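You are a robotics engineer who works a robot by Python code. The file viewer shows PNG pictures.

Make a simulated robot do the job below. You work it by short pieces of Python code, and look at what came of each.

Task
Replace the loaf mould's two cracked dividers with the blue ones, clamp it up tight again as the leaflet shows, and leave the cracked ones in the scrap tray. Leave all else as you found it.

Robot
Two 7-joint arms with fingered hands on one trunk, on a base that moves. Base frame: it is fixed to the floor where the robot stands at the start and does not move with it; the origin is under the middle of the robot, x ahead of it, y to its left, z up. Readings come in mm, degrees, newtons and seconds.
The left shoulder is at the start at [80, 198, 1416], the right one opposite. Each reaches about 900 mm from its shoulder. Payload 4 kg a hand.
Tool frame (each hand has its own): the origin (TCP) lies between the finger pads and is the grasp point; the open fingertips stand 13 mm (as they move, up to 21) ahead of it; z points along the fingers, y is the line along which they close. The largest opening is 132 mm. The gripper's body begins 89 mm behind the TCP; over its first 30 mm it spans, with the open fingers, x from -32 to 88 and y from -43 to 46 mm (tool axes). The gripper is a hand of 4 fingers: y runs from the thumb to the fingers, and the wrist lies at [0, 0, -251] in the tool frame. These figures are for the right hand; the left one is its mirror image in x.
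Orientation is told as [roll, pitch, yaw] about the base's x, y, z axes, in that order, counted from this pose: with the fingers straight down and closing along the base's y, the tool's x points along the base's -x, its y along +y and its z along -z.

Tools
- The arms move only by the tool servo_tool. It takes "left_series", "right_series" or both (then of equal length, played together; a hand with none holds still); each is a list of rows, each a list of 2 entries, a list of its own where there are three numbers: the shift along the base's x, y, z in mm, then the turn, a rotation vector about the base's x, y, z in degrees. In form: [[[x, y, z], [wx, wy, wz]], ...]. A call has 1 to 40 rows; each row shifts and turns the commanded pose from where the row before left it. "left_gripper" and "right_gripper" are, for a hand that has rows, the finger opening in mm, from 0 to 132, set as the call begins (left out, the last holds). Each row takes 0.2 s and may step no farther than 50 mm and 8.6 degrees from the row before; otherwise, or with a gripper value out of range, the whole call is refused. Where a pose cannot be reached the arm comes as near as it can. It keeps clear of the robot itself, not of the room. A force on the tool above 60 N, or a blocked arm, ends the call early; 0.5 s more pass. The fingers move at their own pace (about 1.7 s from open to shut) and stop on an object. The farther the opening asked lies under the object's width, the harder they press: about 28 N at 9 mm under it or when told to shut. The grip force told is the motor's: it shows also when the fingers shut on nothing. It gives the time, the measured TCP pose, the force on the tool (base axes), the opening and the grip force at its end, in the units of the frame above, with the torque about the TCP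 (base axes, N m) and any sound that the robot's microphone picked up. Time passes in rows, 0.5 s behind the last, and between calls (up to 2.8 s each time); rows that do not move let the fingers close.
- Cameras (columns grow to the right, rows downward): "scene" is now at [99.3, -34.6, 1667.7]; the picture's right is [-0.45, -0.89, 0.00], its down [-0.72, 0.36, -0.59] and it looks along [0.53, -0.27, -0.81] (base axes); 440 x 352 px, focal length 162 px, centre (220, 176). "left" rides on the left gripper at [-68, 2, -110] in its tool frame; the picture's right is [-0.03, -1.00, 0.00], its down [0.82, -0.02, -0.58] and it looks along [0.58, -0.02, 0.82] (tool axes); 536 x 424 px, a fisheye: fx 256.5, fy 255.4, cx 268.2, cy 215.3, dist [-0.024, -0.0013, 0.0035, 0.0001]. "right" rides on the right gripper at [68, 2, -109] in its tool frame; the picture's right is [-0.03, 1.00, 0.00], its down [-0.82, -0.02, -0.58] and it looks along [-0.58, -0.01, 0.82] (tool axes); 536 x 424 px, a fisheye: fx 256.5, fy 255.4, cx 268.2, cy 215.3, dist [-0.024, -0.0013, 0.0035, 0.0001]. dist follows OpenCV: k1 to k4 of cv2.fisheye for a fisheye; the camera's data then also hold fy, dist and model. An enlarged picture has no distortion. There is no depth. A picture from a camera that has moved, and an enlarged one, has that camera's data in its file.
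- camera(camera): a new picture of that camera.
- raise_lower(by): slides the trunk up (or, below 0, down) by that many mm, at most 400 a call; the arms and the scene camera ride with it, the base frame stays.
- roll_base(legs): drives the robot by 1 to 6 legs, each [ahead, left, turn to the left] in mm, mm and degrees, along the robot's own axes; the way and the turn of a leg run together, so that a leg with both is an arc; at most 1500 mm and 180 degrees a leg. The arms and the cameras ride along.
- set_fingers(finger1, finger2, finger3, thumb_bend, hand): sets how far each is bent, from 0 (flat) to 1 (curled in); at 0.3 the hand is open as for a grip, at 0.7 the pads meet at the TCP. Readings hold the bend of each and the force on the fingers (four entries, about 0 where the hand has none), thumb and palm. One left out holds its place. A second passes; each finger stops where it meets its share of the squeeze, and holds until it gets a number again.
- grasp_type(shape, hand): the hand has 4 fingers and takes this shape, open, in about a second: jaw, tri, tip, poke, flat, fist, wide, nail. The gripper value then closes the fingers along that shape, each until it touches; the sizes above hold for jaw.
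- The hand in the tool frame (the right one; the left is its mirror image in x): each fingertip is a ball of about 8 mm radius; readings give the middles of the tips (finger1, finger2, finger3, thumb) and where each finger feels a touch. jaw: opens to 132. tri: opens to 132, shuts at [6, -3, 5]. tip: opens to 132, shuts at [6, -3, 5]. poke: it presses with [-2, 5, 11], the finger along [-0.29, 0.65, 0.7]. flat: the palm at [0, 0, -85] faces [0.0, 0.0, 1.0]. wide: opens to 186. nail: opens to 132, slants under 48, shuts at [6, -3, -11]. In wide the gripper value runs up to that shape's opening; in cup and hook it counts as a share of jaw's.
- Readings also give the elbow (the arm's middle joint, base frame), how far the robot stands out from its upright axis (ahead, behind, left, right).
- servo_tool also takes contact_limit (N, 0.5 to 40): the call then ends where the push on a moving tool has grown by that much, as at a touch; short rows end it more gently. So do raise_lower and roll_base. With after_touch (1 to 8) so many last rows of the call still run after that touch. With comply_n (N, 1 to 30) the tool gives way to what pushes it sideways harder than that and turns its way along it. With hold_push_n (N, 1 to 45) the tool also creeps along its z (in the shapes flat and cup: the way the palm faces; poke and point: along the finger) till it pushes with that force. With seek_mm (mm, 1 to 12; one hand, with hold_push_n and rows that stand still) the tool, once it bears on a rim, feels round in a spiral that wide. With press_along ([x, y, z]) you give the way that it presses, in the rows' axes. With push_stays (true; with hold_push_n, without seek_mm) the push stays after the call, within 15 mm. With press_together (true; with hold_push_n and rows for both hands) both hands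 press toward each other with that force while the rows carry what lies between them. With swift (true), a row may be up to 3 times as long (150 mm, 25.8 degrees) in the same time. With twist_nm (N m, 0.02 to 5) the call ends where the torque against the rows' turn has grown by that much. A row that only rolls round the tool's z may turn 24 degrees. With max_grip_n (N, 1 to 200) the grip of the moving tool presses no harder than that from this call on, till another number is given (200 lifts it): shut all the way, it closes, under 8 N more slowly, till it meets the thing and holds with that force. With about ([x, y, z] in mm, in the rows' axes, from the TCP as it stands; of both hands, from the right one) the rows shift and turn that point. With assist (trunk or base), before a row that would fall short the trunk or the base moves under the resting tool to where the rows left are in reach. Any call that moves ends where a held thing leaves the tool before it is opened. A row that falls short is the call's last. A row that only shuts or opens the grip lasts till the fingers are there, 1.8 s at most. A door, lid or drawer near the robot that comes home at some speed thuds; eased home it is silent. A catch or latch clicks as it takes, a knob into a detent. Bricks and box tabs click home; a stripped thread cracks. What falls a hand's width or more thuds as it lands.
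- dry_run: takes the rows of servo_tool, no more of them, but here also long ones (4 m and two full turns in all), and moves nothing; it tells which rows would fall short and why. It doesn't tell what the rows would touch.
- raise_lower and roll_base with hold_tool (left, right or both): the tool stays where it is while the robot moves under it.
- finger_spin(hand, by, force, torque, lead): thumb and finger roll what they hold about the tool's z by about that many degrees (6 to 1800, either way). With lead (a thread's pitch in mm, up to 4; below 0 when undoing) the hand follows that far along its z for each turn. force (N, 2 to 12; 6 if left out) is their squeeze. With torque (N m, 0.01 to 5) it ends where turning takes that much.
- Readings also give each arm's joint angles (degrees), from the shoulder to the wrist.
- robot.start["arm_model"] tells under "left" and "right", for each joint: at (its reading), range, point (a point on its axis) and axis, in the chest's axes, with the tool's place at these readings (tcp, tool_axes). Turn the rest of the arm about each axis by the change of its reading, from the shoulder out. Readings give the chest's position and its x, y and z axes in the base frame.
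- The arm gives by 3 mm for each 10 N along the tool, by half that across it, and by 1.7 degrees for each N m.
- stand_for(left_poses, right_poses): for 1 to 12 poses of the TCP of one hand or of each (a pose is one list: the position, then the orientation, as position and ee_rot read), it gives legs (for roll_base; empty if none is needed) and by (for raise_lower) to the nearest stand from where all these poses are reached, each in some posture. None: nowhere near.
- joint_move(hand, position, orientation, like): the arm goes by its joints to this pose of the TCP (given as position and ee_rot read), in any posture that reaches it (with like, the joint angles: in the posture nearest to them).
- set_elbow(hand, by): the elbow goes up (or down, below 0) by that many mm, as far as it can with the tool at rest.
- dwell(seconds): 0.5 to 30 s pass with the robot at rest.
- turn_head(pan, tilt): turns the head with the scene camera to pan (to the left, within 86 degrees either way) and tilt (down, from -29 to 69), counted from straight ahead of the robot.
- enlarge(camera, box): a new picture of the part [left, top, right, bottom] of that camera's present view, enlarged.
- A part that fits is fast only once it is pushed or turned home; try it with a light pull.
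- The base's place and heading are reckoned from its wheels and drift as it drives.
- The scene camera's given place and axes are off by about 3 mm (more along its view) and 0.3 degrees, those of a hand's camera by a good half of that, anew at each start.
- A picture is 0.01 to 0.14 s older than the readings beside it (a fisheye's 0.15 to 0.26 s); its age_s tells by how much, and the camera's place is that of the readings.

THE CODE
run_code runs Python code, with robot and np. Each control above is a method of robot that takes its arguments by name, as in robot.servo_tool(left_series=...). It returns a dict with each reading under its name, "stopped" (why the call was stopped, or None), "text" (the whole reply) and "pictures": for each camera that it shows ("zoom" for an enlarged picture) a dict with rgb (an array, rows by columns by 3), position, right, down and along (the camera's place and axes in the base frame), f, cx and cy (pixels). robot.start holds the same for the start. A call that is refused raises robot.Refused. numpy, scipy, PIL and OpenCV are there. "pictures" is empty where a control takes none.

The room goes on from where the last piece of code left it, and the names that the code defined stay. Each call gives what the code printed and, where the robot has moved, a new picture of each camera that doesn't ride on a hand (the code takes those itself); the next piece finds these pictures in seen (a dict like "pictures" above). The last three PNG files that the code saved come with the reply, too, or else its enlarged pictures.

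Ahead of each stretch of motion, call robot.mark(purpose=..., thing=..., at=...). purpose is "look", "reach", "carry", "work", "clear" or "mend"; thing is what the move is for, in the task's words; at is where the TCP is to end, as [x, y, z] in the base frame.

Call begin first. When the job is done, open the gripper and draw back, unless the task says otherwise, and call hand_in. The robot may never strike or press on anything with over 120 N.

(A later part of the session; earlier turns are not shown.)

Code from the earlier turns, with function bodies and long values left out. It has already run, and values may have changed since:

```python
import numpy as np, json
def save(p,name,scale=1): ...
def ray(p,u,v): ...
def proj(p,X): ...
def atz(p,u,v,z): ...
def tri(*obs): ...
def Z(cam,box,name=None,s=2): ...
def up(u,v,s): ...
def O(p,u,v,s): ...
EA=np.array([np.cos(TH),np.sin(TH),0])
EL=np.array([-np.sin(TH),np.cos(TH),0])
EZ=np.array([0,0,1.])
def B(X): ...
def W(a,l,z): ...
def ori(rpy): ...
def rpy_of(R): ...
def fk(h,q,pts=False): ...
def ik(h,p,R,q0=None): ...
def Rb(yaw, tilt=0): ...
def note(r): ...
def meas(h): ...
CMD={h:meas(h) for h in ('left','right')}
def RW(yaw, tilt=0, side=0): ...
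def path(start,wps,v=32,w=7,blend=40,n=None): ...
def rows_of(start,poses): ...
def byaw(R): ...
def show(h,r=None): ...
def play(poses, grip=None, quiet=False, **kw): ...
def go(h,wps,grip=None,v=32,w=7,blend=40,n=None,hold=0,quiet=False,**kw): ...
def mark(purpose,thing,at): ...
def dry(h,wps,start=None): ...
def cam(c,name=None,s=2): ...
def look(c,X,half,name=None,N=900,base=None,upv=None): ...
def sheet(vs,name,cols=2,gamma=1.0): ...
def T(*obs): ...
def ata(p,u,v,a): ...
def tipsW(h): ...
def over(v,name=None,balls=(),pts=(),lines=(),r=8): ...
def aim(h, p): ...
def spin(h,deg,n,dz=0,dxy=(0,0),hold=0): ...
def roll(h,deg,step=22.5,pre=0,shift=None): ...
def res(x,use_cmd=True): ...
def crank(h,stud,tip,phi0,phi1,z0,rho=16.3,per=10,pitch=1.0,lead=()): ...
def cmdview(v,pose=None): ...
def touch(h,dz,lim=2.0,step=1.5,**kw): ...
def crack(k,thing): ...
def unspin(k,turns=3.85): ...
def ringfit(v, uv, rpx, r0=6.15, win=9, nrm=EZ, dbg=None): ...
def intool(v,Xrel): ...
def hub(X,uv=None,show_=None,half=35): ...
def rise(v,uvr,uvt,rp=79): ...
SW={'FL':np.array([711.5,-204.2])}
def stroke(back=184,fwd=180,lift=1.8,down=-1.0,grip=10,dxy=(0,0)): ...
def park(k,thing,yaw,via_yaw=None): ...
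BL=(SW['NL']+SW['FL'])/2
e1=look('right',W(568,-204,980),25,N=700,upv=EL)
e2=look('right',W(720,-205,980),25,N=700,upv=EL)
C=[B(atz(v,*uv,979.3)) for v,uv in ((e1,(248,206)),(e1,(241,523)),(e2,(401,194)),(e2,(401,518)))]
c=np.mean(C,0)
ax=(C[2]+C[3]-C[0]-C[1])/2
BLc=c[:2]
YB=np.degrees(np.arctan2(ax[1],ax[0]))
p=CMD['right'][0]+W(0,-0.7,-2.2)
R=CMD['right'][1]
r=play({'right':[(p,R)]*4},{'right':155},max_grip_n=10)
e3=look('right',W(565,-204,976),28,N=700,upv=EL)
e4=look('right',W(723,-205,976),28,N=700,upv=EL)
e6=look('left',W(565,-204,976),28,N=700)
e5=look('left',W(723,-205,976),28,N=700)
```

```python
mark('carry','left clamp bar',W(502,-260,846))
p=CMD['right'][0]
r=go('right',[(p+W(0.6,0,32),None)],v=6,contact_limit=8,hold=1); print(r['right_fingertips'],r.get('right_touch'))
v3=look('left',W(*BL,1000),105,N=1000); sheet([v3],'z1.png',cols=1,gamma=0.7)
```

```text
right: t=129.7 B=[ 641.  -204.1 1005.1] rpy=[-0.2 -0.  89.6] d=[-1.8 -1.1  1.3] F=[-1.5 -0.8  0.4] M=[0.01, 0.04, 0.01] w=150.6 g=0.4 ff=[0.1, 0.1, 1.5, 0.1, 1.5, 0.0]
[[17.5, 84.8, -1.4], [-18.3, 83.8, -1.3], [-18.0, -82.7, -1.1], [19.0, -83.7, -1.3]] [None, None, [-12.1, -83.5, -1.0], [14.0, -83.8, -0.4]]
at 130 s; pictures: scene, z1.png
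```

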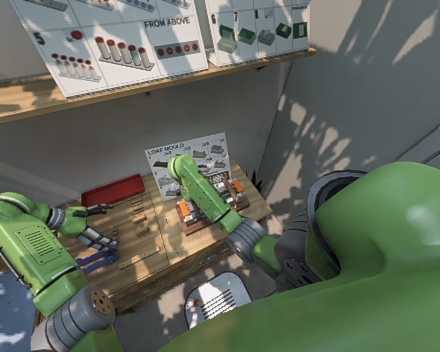

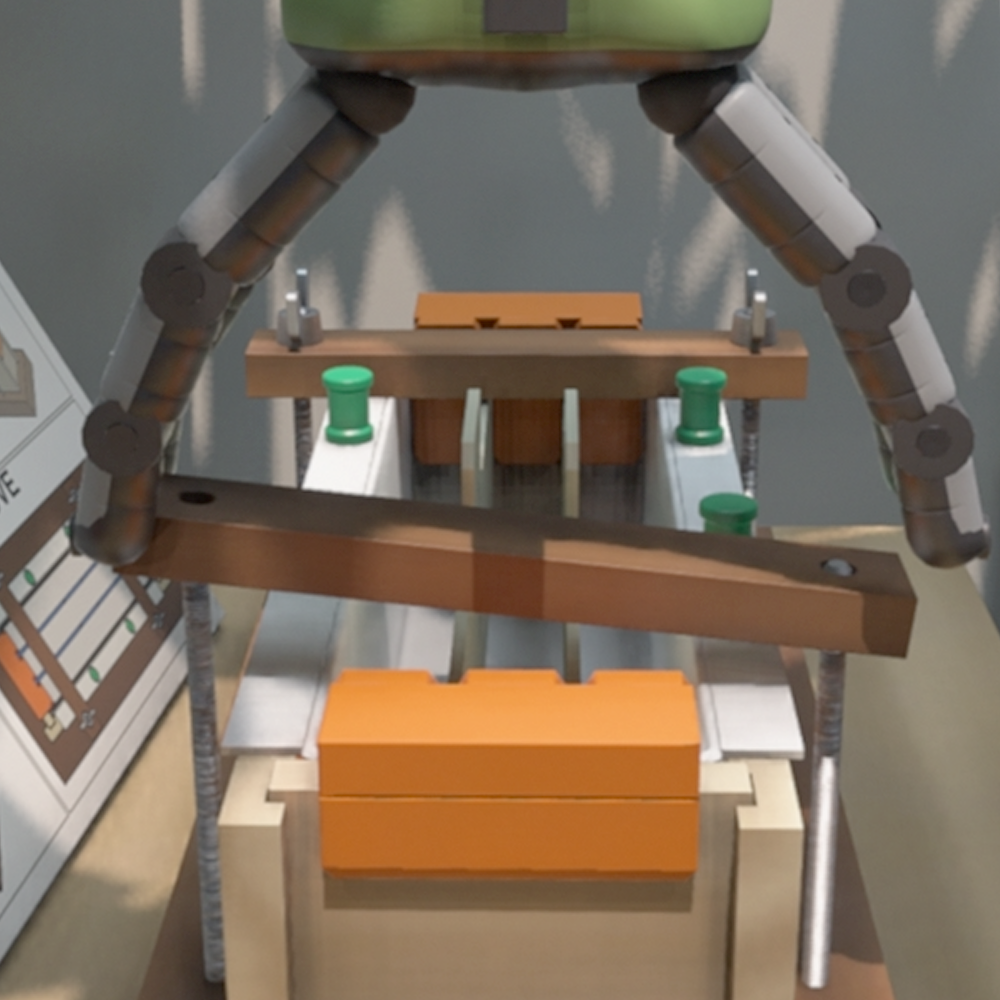

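```python
e3=look('right',W(570,-204,990),28,N=700,upv=EL); e4=look('right',W(715,-205,998),28,N=700,upv=EL); e6=look('left',W(570,-204,990),28,N=700); e5=look('left',W(715,-205,995),28,N=700);sheet([e3,e4,e6,e5],'z1.png',gamma=0.7)
```

```text
at 130 s; pictures: z1.png
```

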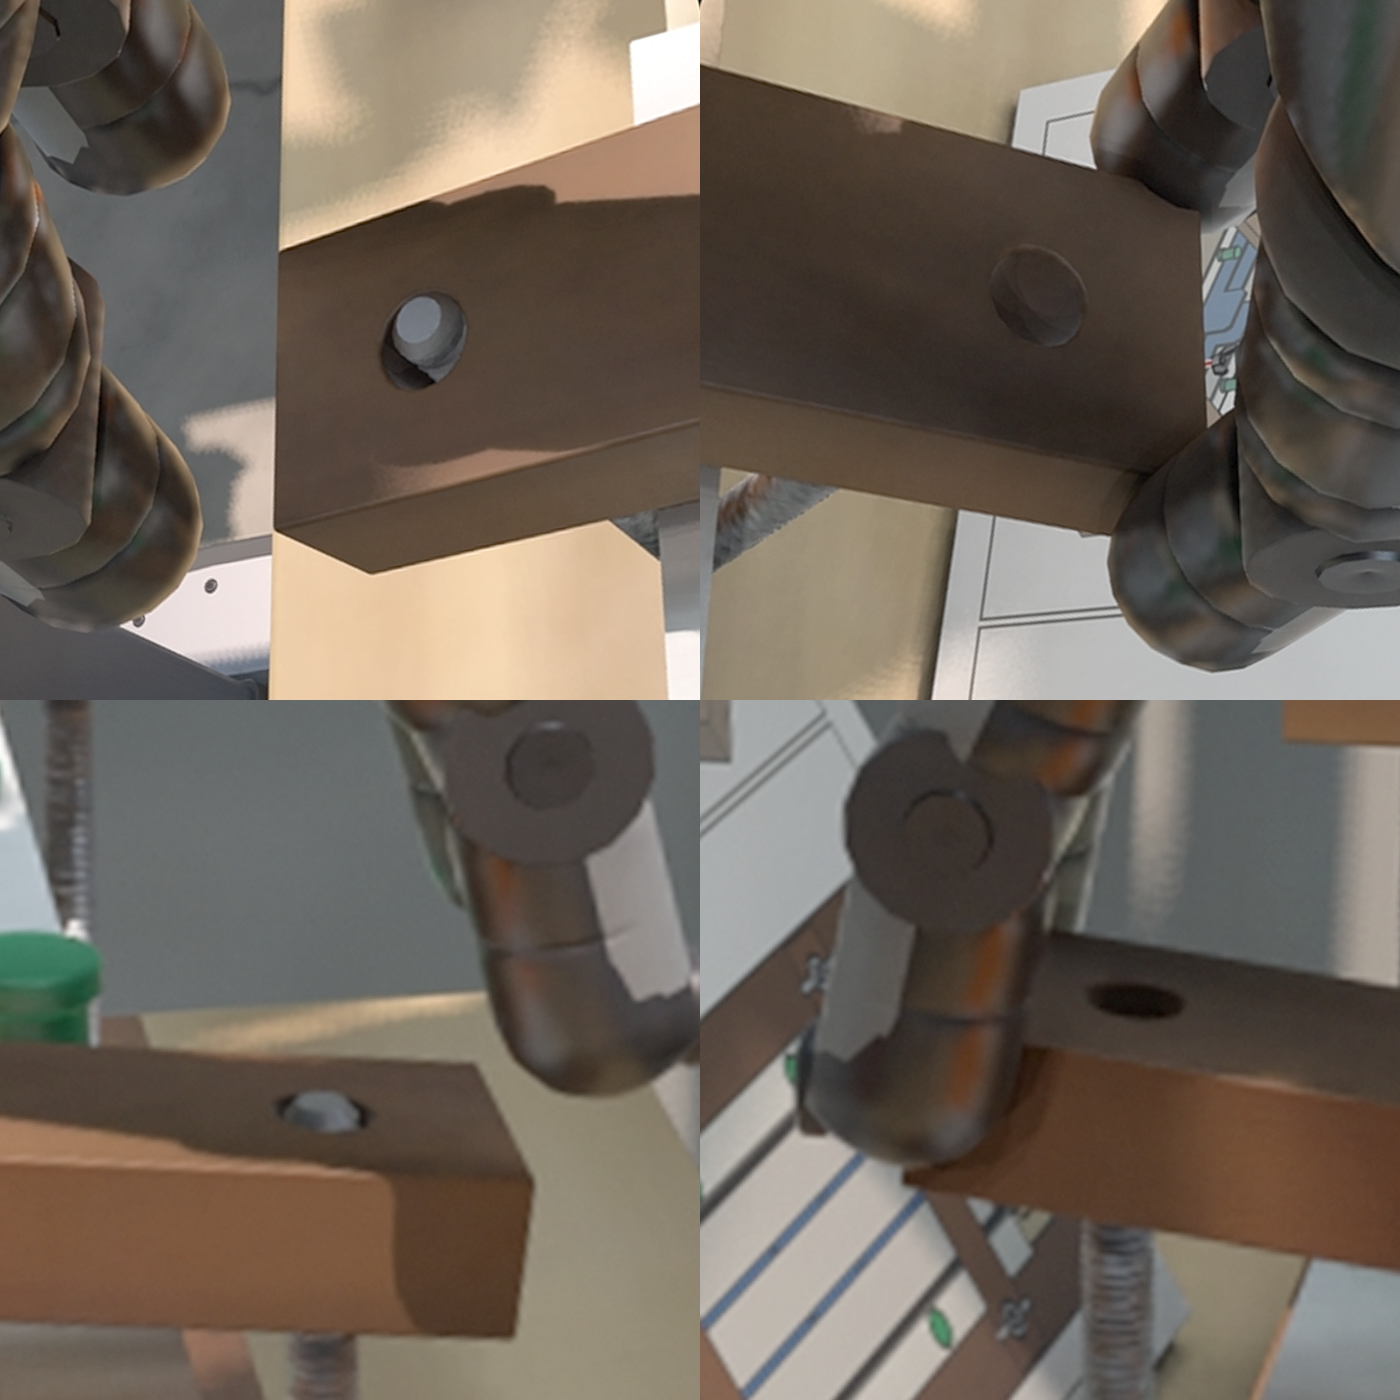

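```python
print(T((e4,338,295),(e5,436,301)), T((e3,419,319),(e6,322,403)))
mark('mend','left clamp bar',W(642,-203,975))
p=CMD['right'][0]
r=go('right',[(p+W(0,0,-30),None)],v=5,contact_limit=8,hold=1); print(r['right_fingertips'],r.get('right_touch'))
v3=look('left',W(*BL,1000),105,N=1000); sheet([v3],'z1.png',cols=1,gamma=0.7)
```

```text
(array([ 709.3, -203. , 1001.4]), [2.0, 2.0]) (array([ 573.5, -200.7,  986.5]), [0.9, 0.9])
right: t=132.0 B=[ 643.  -202.7  982.9] rpy=[ 0.2  0.  89.5] d=[0. 0. 0.] F=[2.5 0.2 1.9] M=[0.02, 0.24, 0.0] w=149.9 g=0.2 ff=[3.0, 3.5, 2.1, 0.0, 2.4, 0.1] STOP:stopped in row 9 (right hand): the force on the tool changed by as much as was asked; the commanded pose now lies on the row's line, as far along as the tool got
[[18.3, 81.7, -0.3], [-18.1, 81.4, 0.7], [-17.9, -84.3, 0.0], [18.7, -84.7, -1.4]] [[12.9, 83.1, 3.4], [-13.9, 82.4, 3.4], [-12.5, -82.0, -0.9], [14.2, -83.2, -1.3]]
at 132 s; pictures: scene, z1.png
```

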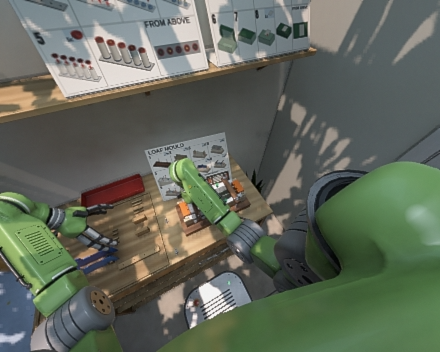

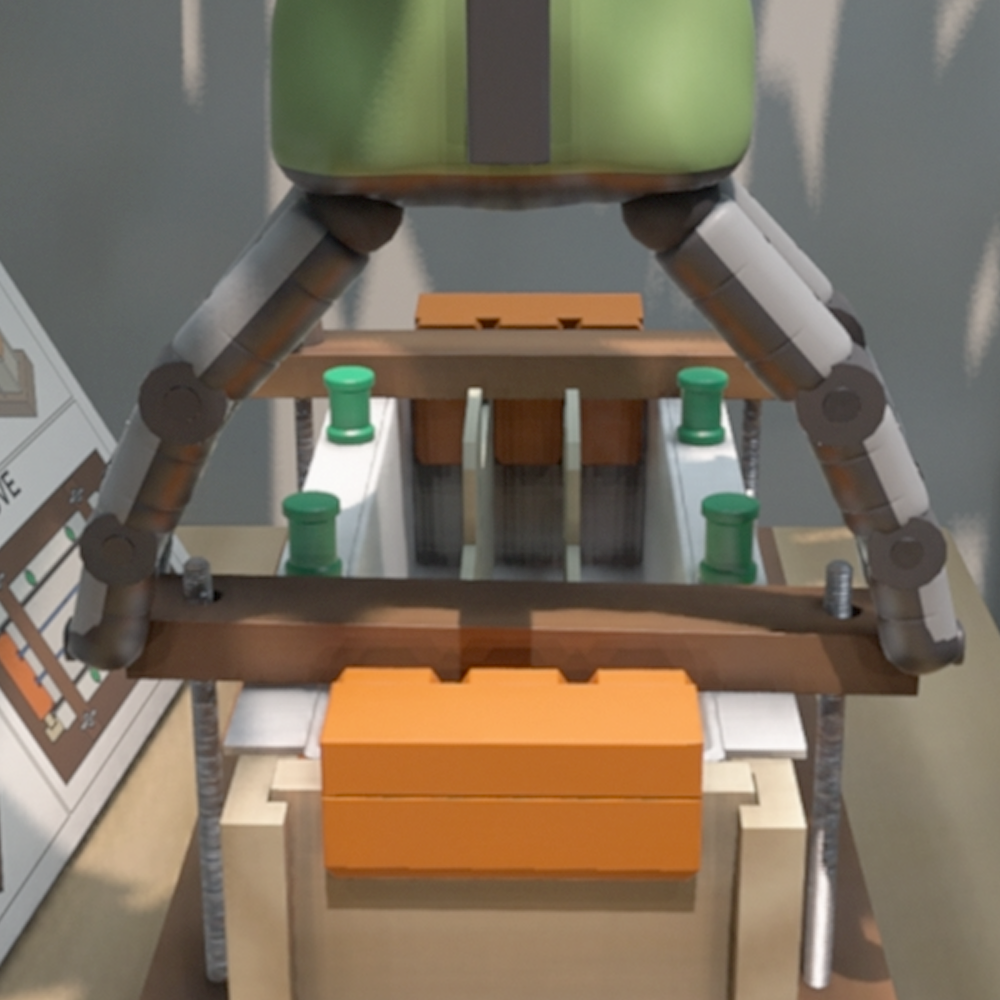

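```python
CMD['right']=(W(642.6,-203.0,982.5),RW(90+YB+0.2))
p=W(642.0,-203.3,978.5); R=CMD['right'][1]
mark('mend','left clamp bar',p)
r=play({'right':[CMD['right'],(p,R)]},{'right':170})
r=play({'right':[(p,R)]*6},{'right':122},max_grip_n=25); print(r['right_fingertips'],r.get('right_touch'),B(r['right_mean force']))
e3=look('right',W(570,-204,976),28,N=700,upv=EL); e4=look('right',W(715,-205,976),28,N=700,upv=EL); e6=look('left',W(570,-204,976),28,N=700); e5=look('left',W(715,-205,976),28,N=700);sheet([e3,e4,e6,e5],'z1.png',gamma=0.7)
```

```text
right: t=133.5 B=[ 640.9 -203.8  979. ] rpy=[-0.2 -0.  89.6] d=[-1.1 -0.5  0.5] F=[-0.4  0.2  0.5] M=[-0.03, -0.03, -0.03] w=169.4 g=0.0 ff=[0.0, 0.1, 0.1, 0.0, 0.0, 0.1]
right: t=135.8 B=[ 646.5 -203.6  982.4] rpy=[-0.3  0.  89.6] d=[ 4.5 -0.3  3.9] F=[12.6 -0.3  4.6] M=[0.07, 0.05, 0.03] w=117.8 g=0.7 ff=[9.0, 13.3, 3.2, 0.0, 3.3, 0.0]
[[18.0, 53.8, 8.8], [-17.8, 54.7, 9.4], [-17.9, -65.6, 7.2], [20.4, -68.9, 5.7]] [[17.1, 57.5, 11.7], [-15.1, 58.6, 13.7], [-12.3, -66.2, 3.9], [13.7, -69.0, 4.7]] [ 2.2 -0.3  5.1]
at 136 s; pictures: scene, z1.png
```

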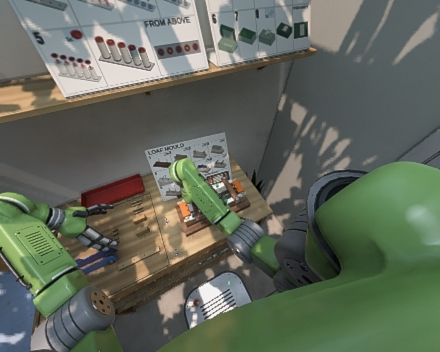

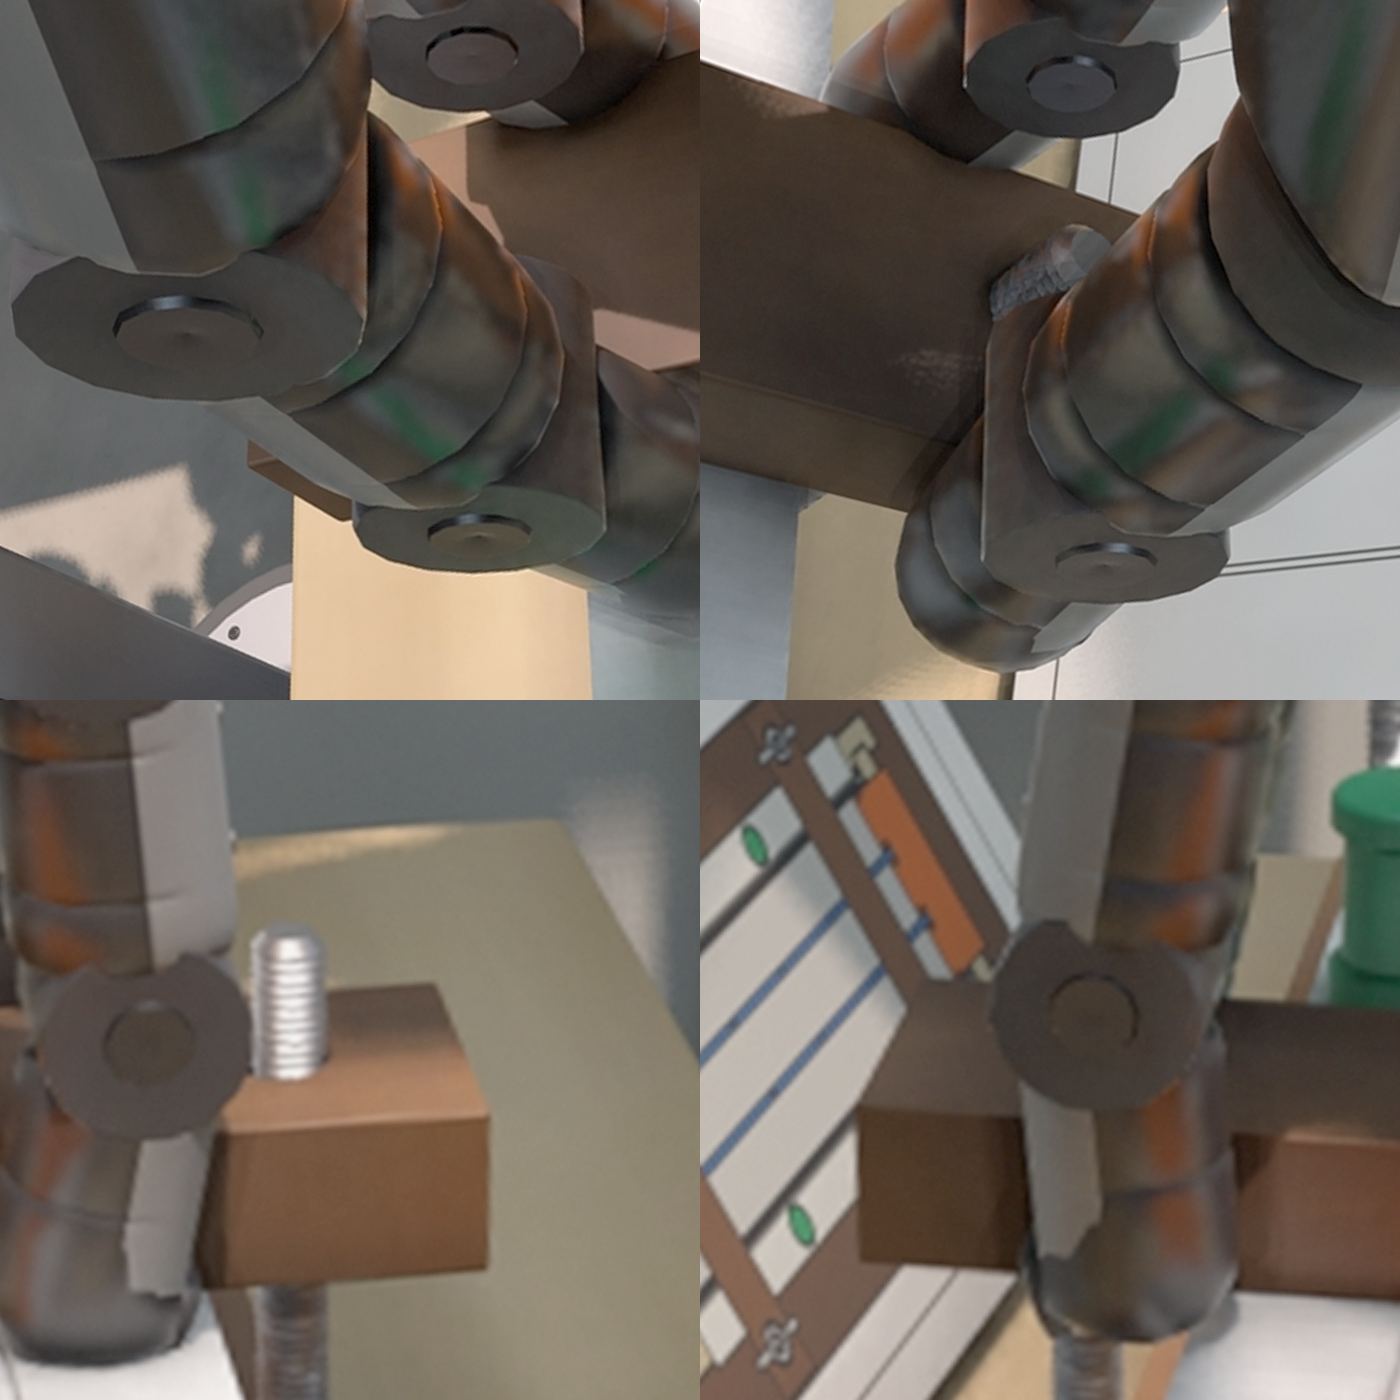

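```python
r=go('right',[(CMD['right'][0]+W(1.0,0,6),None)],n=2,hold=4); print(r['right_fingertips'],r.get('right_touch'),B(r['right_mean force']))
v3=look('left',W(*BL,990),105,N=1000); sheet([v3],'z1.png',cols=1,gamma=0.7)
```

```text
right: t=137.2 B=[ 643.6 -203.4  984.1] rpy=[-0.5 -0.1 89.5] d=[ 0.6 -0.1 -0.4] F=[5.6 0.1 0. ] M=[0.01, -0.04, -0.01] w=115.2 g=1.1 ff=[5.1, 6.6, 2.9, 0.0, 2.8, 0.0]
[[18.4, 61.4, 6.8], [-18.0, 58.2, 6.9], [-17.8, -65.8, 6.0], [18.6, -67.2, 4.6]] [[12.9, 63.9, 3.3], [-13.7, 62.9, 1.3], [-13.0, -66.4, 3.8], [13.1, -67.3, 3.2]] [ 5.7  0.1 -1.3]
at 137 s; pictures: scene, z1.png
```

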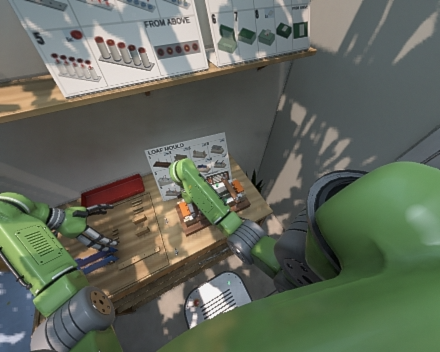

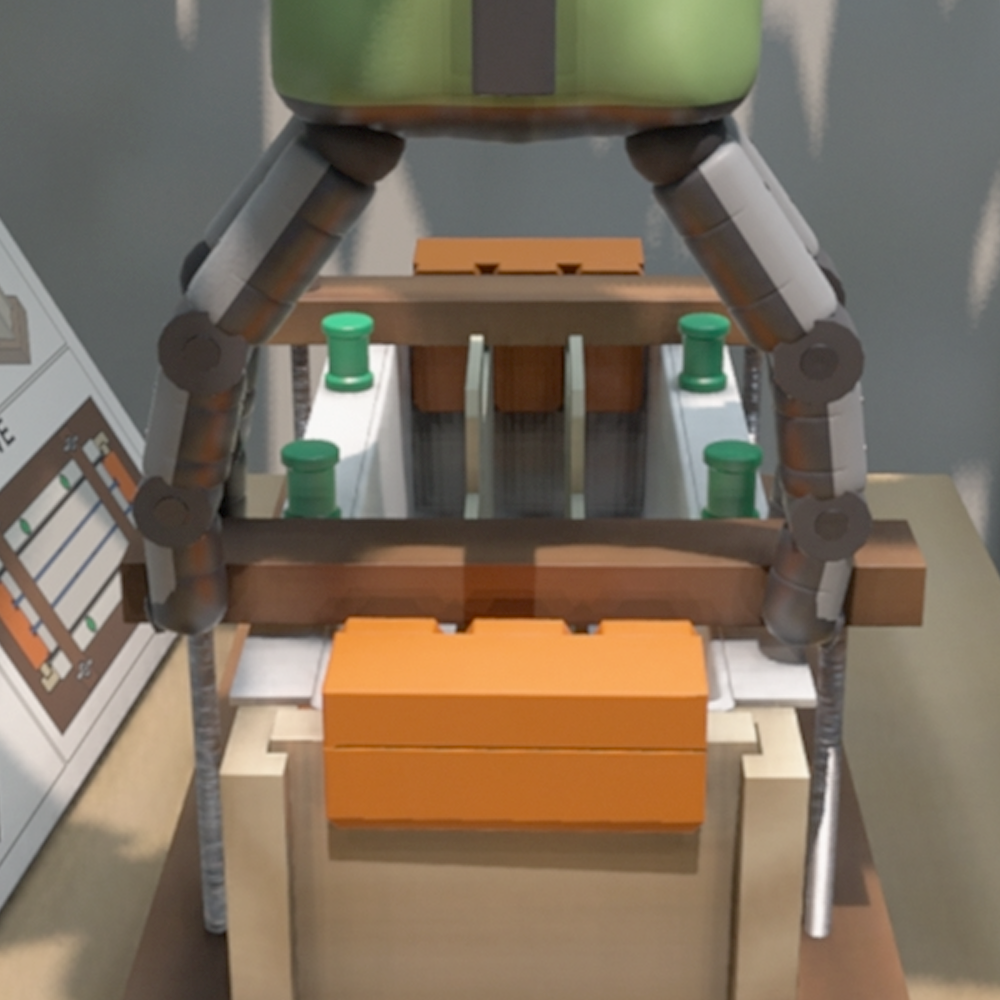

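```python
mark('carry','left clamp bar',W(502,-260,862))
r=go('right',[(CMD['right'][0]+W(2.8,0,1),None)],n=1,hold=3); print(B(r['right_mean force']))
f=B(r['right_mean force'])
r=go('right',[(CMD['right'][0]+W(np.clip(f[0]*0.5,-1.5,1.5),0,4),None),(CMD['right'][0]+W(np.clip(f[0]*0.5,-1.5,1.5),0,28),None)],v=5,blend=2,contact_limit=6,hold=1); print(r['right_fingertips'],r.get('right_touch'))
v3=look('left',W(*BL,1000),105,N=1000); sheet([v3],'z1.png',cols=1,gamma=0.7)
```

```text
right: t=138.1 B=[ 645.3 -203.8  985.4] rpy=[-0.4 -0.2 89.6] d=[-0.5 -0.5 -0.1] F=[ 1.8  0.6 -0.8] M=[0.01, -0.05, 0.02] w=116.0 g=0.1 ff=[4.3, 5.0, 2.9, 0.0, 2.9, 0.1]
[ 2.2  0.  -0.7]
right: t=140.1 B=[ 645.7 -204.  1012.6] rpy=[-0.3 -0.2 89.6] d=[-1.2 -0.7 -0.9] F=[-1.2  0.1 -0.5] M=[-0.03, -0.01, -0.04] w=117.5 g=0.6 ff=[4.0, 4.0, 1.9, 0.1, 1.8, 0.1]
[[17.8, 66.6, 5.2], [-17.7, 63.8, 5.9], [-17.5, -66.7, 6.3], [19.5, -66.7, 5.4]] [[12.0, 67.1, 2.4], [-13.8, 65.3, 3.0], [-12.8, -67.1, 4.1], [13.3, -66.4, 4.3]]
at 140 s; pictures: scene, z1.png
```

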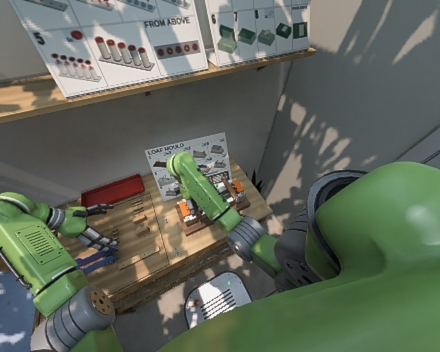

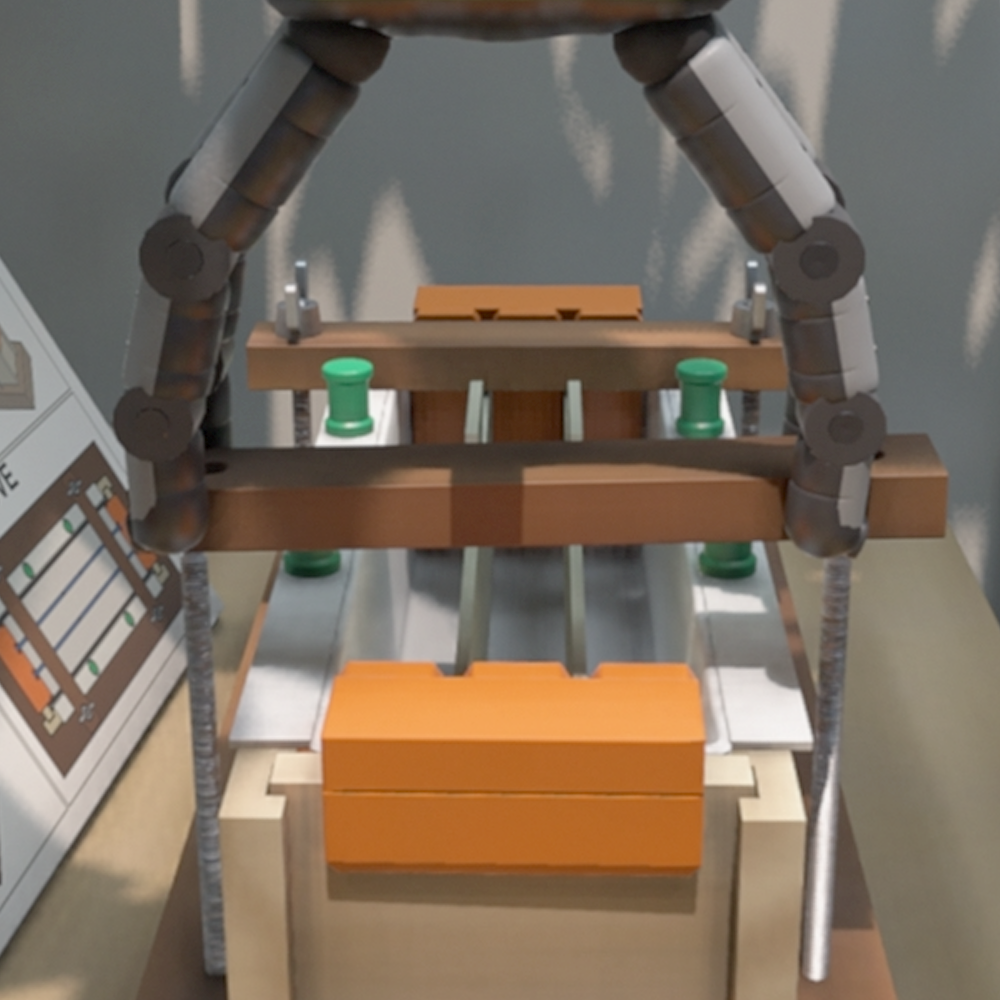

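```python
b=B(CMD['right'][0]); PB=np.array([505.,-255.])
mark('carry','left clamp bar',W(*PB,863))
ps=path(CMD['right'],[(W(b[0]-10,b[1],1026),RW(85)),(W(535,-240,1022),RW(15)),(W(*PB,975),RW(0)),(W(*PB,871),RW(0))],v=26,w=7,blend=30)
d=robot.dry_run(right_series=rows_of(CMD['right'],ps))['text']; print(d[:200])
assert d.startswith('every')
r=play({'right':ps}); print(r['right_fingertips'])
r=touch('right',-14,lim=2.5,step=2); print(r['right_fingertips'],r.get('right_touch'))
v2=look('right',W(*PB,858),105,N=1000,upv=EA); v3=look('left',W(*PB,870),70,N=1000); sheet([v2,v3],'z1.png',gamma=0.7)
```

```text
every row is in reach
right fingertips at the last pose, as now bent (base frame): [[371.0, -367.0, 866.0], [403.0, -384.0, 865.0], [350.0, -504.0, 866.0], [316.0, -489.0, 867.0]]
right: t=144.2 B=[ 503.8 -255.2  872.7] rpy=[-0.1  0.3 -0.3] d=[-1.2 -0.2  1.7] F=[ 0.2 -0.1 -0.3] M=[0.01, 0.02, -0.02] w=117.6 g=0.7 ff=[3.6, 4.1, 1.9, 0.1, 1.8, 0.0]
[[17.8, 66.6, 5.2], [-17.9, 64.4, 6.4], [-17.5, -66.7, 6.3], [19.5, -66.7, 5.4]]
right: t=145.9 B=[ 503.1 -254.8  863. ] rpy=[-0.   0.3 -0.1] d=[0. 0. 0.] F=[ 0.5  0.1 -0.9] M=[0.01, -0.03, 0.03] w=117.5 g=1.3 ff=[3.7, 3.6, 2.6, 0.0, 2.5, 0.0] STOP:stopped in row 6 (right hand): the force on the tool changed by as much as was asked; the commanded pose now lies on the row's line, as far along as the tool got
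[[17.5, 68.1, 5.2], [-17.8, 66.1, 5.7], [-17.1, -68.1, 5.7], [18.8, -67.6, 4.6]] [[12.0, 67.1, 2.7], [-13.6, 66.8, 2.6], [-12.5, -67.9, 2.3], [12.7, -68.2, 2.6]]
at 146 s; pictures: scene, z1.png
```

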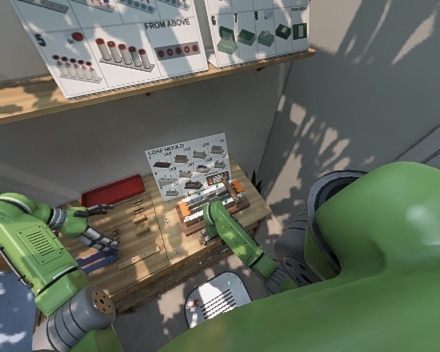

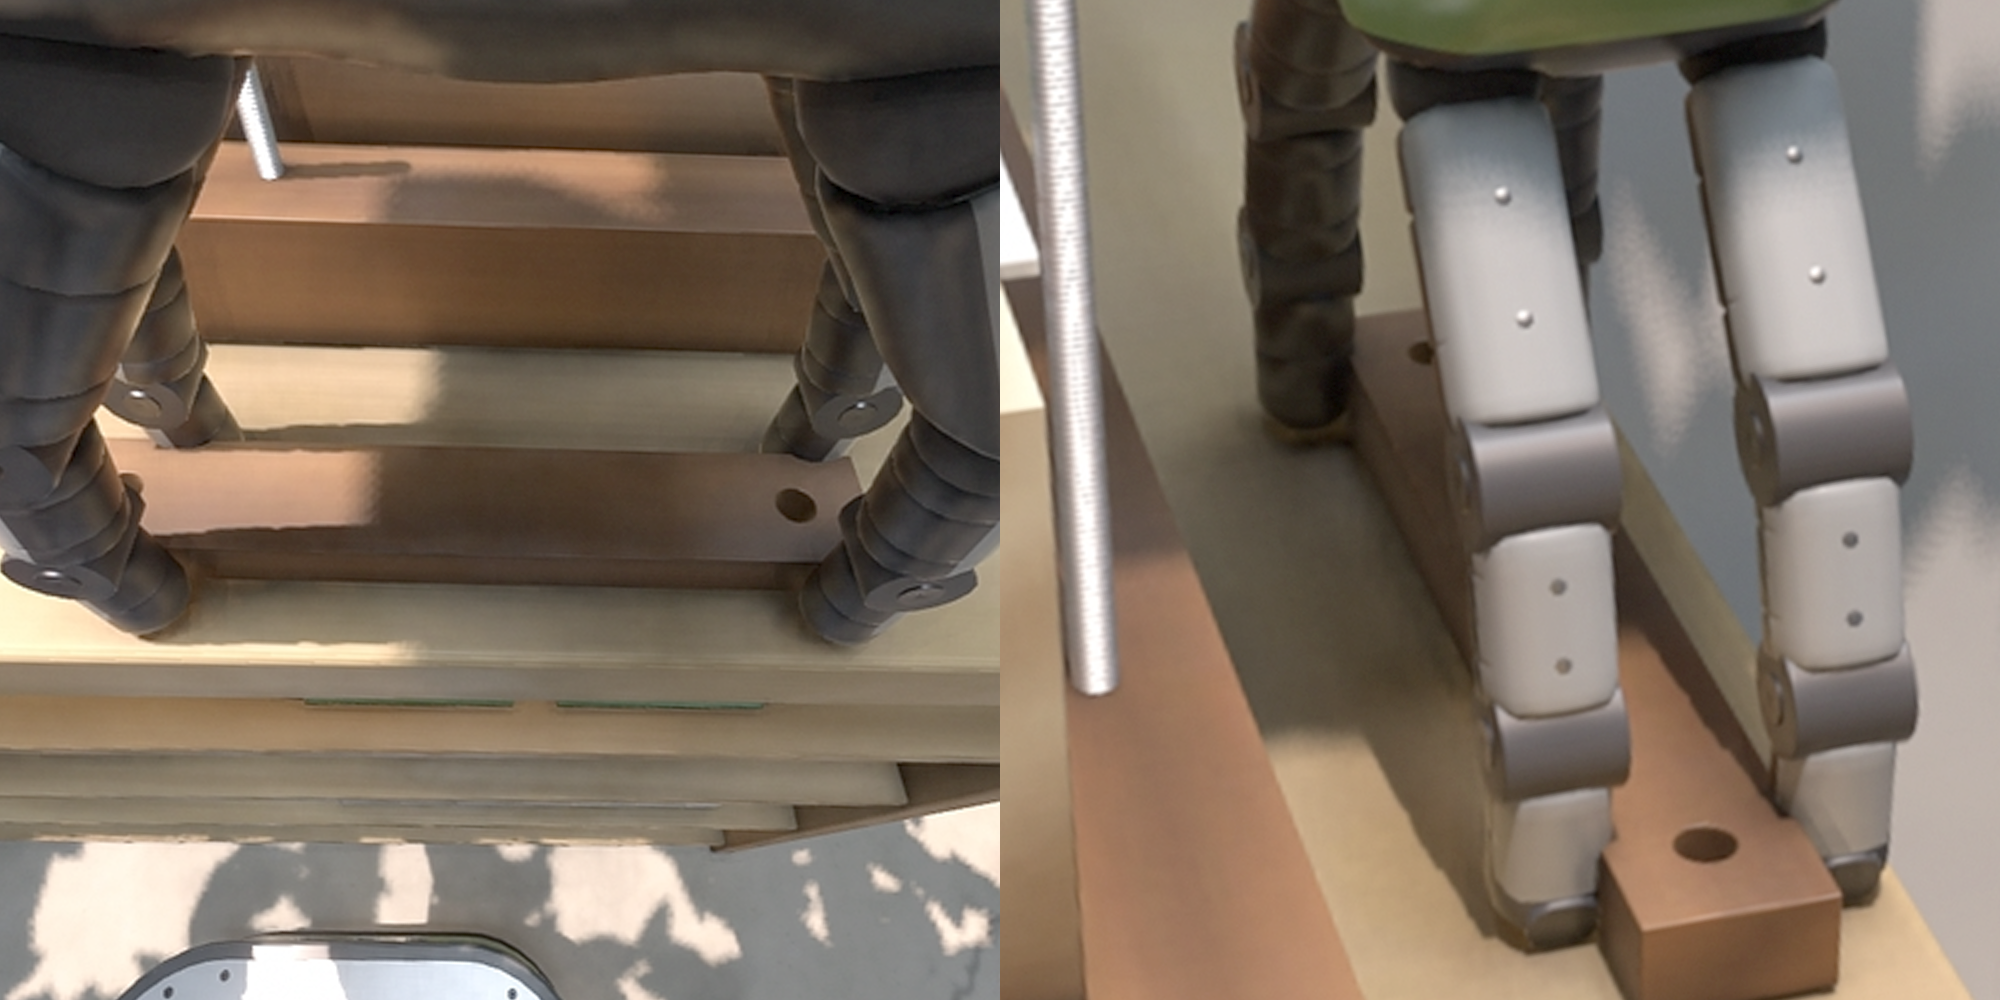

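```python
mark('clear','left clamp bar',W(*PB,863))
r=note(robot.set_fingers(finger1=0.0,finger3=0.0,hand='right')); show('right',r); print(r['right_fingertips'],r.get('right_touch'))
v2=look('right',W(*PB,858),105,N=1000,upv=EA); v3=look('left',W(*PB,870),70,N=1000); sheet([v2,v3],'z1.png',gamma=0.7)
```

```text
right: t=147.2 B=[ 503.7 -255.8  863.6] rpy=[ 0.   0.2 -0.1] d=[-1.3 -0.8  1.4] F=[1.2 0.5 0.5] M=[-0.01, 0.03, -0.02] w=154.8 g=0.0 ff=[0.0, 0.0, 0.1, 0.0, 0.0, 0.0]
[[17.8, 101.1, -11.3], [-17.9, 68.3, 6.0], [-18.4, -99.0, -10.4], [18.2, -67.4, 5.2]] None
at 147 s; pictures: scene, z1.png
```

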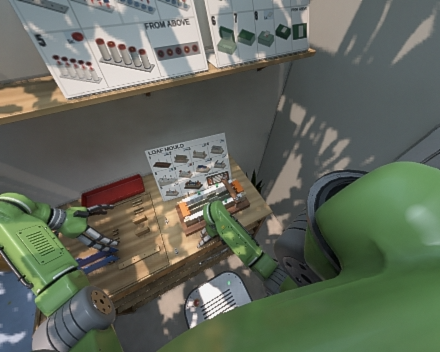

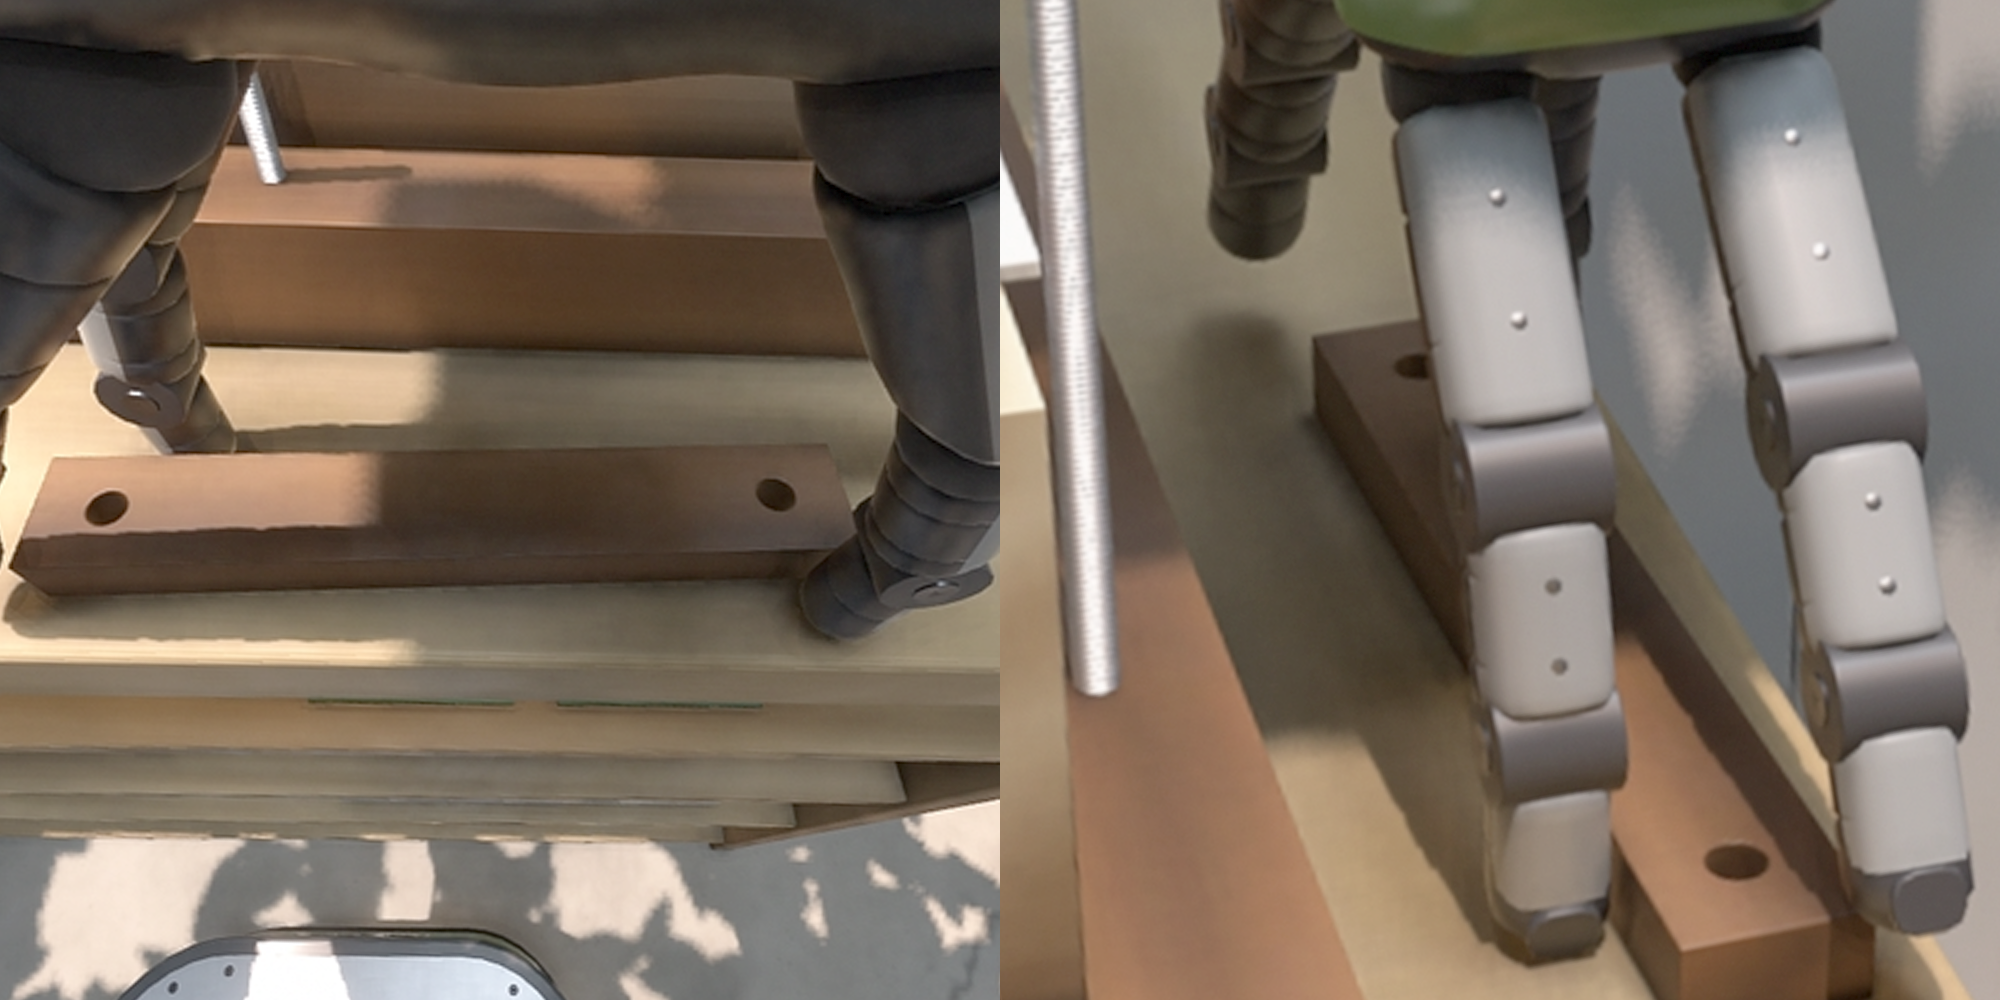

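```python
h1,h2=B(atz(v2,106,508,863)),B(atz(v2,775,495,863)); print(h1,h2); BARL=(h1,h2)
R=CMD['right'][1]; p=CMD['right'][0]
r=go('right',[(p+EZ*35,RW(0.8))],v=20,quiet=True)
SW['NR']=np.array([573.3,-404.0]); SW['FR']=np.array([709.0,-405.7])
mark('reach','near right wing nut',W(*SW['NR'],1000))
ps=path(CMD['right'],[(W(508,-265,975),RW(-10)),(W(545,-320,1025),RW(-50)),(W(*SW['NR'],1024),RW(-91)),(W(*SW['NR'],1012),RW(-91))],v=30,w=8,blend=25); ps+=[ps[-1]]*2
d=robot.dry_run(right_series=rows_of(CMD['right'],ps))['text']; print(d[:200]); assert d.startswith('every')
r=play({'right':ps},{'right':30}); print(r['right_fingertips'],r['right_joint angles'])
t,v1=hub(W(*SW['NR'],988.5)); sheet([v1['ov'],look('left',W(*SW['NR'],995),35)],'z1.png',gamma=0.7)
```

```text
[ 499.  -177.6  863. ] [ 503.6 -311.   863. ]
every row is in reach
right fingertips at the last pose, as now bent (base frame): [[464.0, -625.0, 1026.0], [418.0, -644.0, 1008.0], [262.0, -572.0, 1027.0], [309.0, -554.0, 1009.0]]
right: t=152.2 B=[ 572.4 -404.7 1012.8] rpy=[ -0.1   0.1 -91.4] d=[-0.9 -0.7  0.8] F=[ 0.7  0.7 -1. ] M=[-0.0, 0.03, 0.03] w=29.0 g=0.0 ff=[0.0, 0.0, 0.0, 0.0, 0.0, 0.0]
[[17.6, 21.9, 4.9], [-18.2, 22.2, 5.1], [-18.1, -23.3, 5.2], [18.2, -23.4, 4.9]] [14.1, -29.9, 63.9, 81.3, 114.0, 154.9, 100.9]
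hub in tool [ 1.6  0.9 25.5] inliers 102 world [ 573.6 -404.2  989.5]
at 152 s; pictures: scene, z1.png
```

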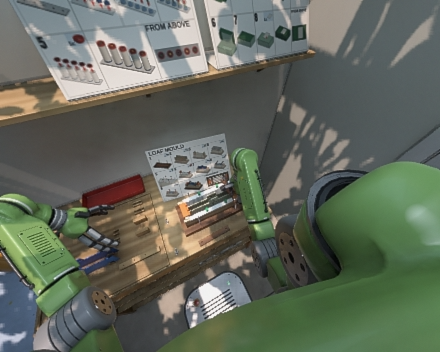

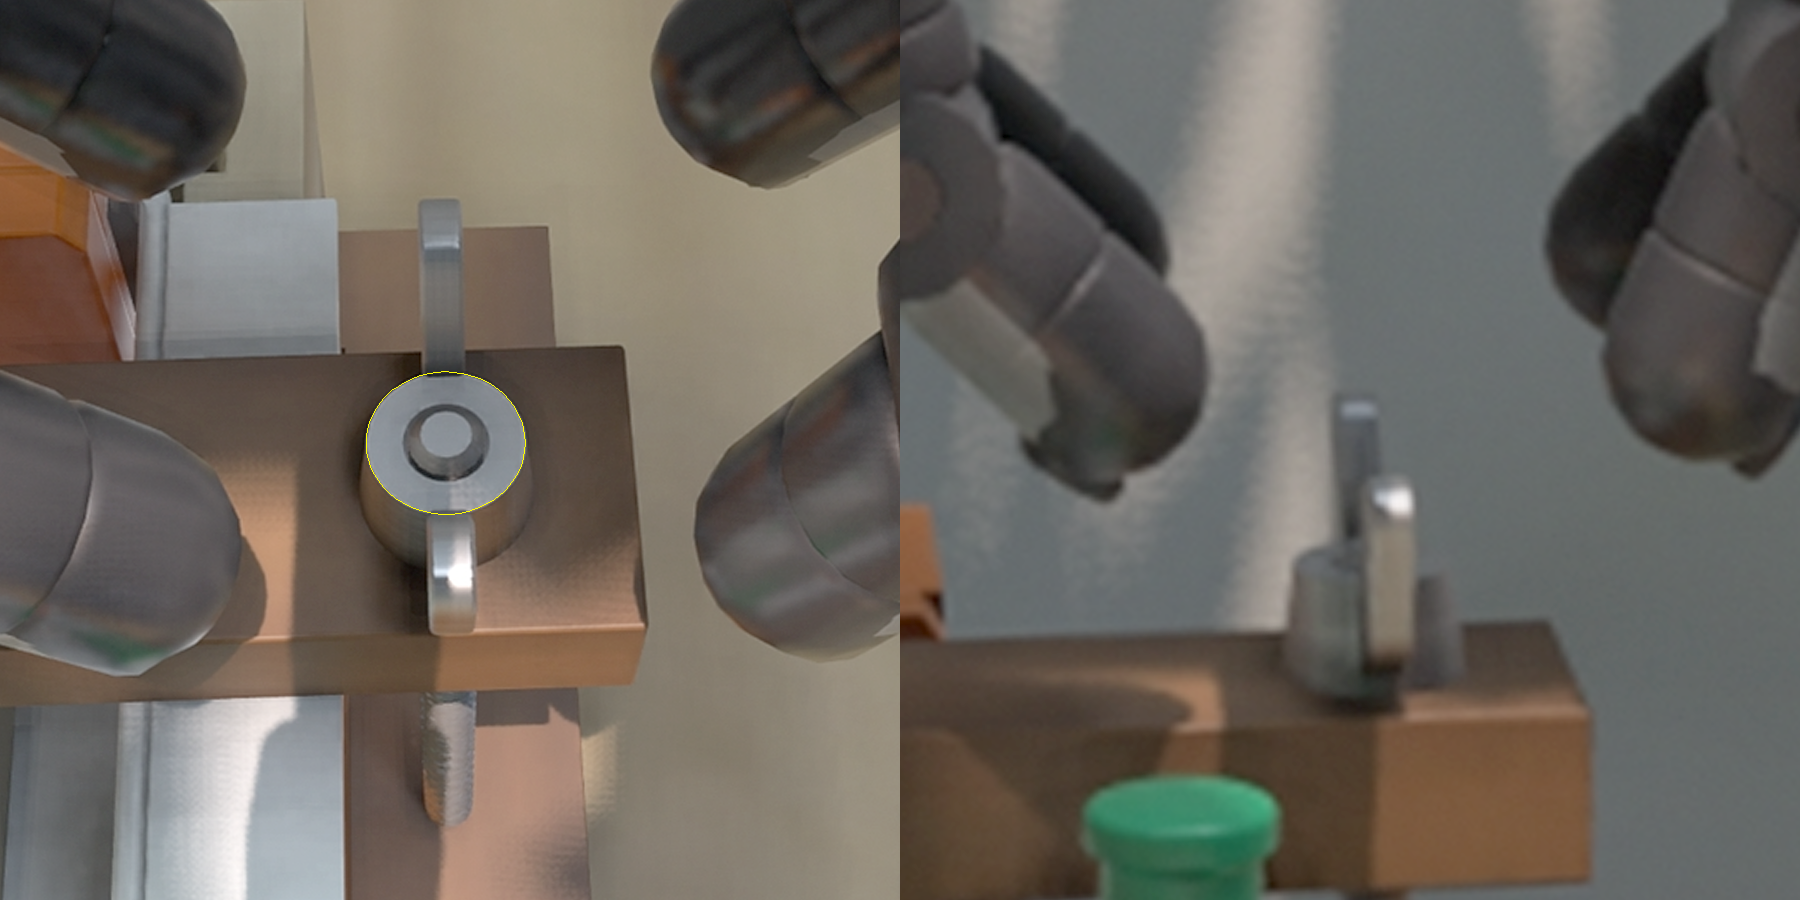

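```python
GOAL=np.array([0.3,0.1,9.8])
def corr(t,goal=None):
    return CMD['right'][0]+CMD['right'][1]@(t-(GOAL if goal is None else goal))
def hubat(k,z,**kw):
    X=W(*SW[k],z); v=look('right',X,35); u0=proj(v,X); D=np.linalg.norm(X-v['position']); rp=v['f']*6.15/D; best=None
    for du in (-24,-12,0,12,24):
        for dv in (-36,-24,-12,0,12,24):
            try:
                Y,n=ringfit(v,(u0[0]+du,u0[1]+dv),rp,win=9)
                if n<55 or abs(np.linalg.norm(Y)-D)>8: continue
                Y2,n2=ringfit(v,tuple(proj(v,v['position']+Y)),v['f']*3.3/np.linalg.norm(Y),r0=3.3,win=4)
                sc=n+n2-30*np.linalg.norm(proj(v,v['position']+Y)-proj(v,v['position']+Y2))
                if best is None or sc>best[0]: best=(sc,Y,n)
            except Exception: pass
    sc,Y,n=best; v['hubrel']=Y; t=intool(v,Y); e=np.linspace(0,2*np.pi,60)
    v['ov']=over(v,lines=[[v['position']+Y+6.15*(np.cos(a)*EA+np.sin(a)*EL) for a in e]])
    print('hub in tool',t,'inl',n,'world',B(v['position']+Y)); return t,v
def risev(v,guess):
    c=v['position']+v['hubrel']; best=None
    for g in (guess-1,guess,guess+1):
        try:
            o=rise(v,tuple(proj(v,c)),tuple(proj(v,c-EZ*(g-1.4))),v['f']*6.15/np.linalg.norm(v['hubrel']))
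            if best is None or o[2]>best[2]: best=o
        except Exception: pass
    return round(best[0]+1.4,2),best[2]
SW['NR']=np.array([573.6,-404.2])
r=go('right',[(corr(t),RW(-90))],v=9,hold=1)
t,v1=hubat('NR',989); print(risev(v1,0))
assert np.abs(t-GOAL).max()<3.5
p=corr(t); R=CMD['right'][1]
mark('work','near right wing nut',p)
c=CMD['right']; ps=[(p,R)]*4; CMD['right']=ps[-1]; ps+=spin('right',12,2); CMD['right']=ps[-1]; ps+=roll('right',78,16); CMD['right']=c
r=play({'right':ps},{'right':0},max_grip_n=18,twist_nm=0.7); print(r['right_fingertips'])
v2=look('right',W(*SW['NR'],990),35); sheet([v1['ov'],v2],'z1.png',gamma=0.7)
```

```text
right: t=153.1 B=[ 572.8 -403.9  999.3] rpy=[ -0.4  -0.1 -90.5] d=[-1.4 -1.2  3. ] F=[-0.5 -0.  -0.7] M=[-0.01, -0.05, 0.0] w=29.0 g=0.1 ff=[0.1, 0.1, 0.0, 0.1, 0.0, 0.0]
Traceback (most recent call last):
  File "code70", line 29, in <module>
    t,v1=hubat('NR',989); print(risev(v1,0))
         ~~~~~^^^^^^^^^^
  File "code70", line 16, in hubat
    sc,Y,n=best; v['hubrel']=Y; t=intool(v,Y); e=np.linspace(0,2*np.pi,60)
    ^^^^^^
TypeError: cannot unpack non-iterable NoneType object
at 153 s; pictures: scene, 395_zoom.png
```

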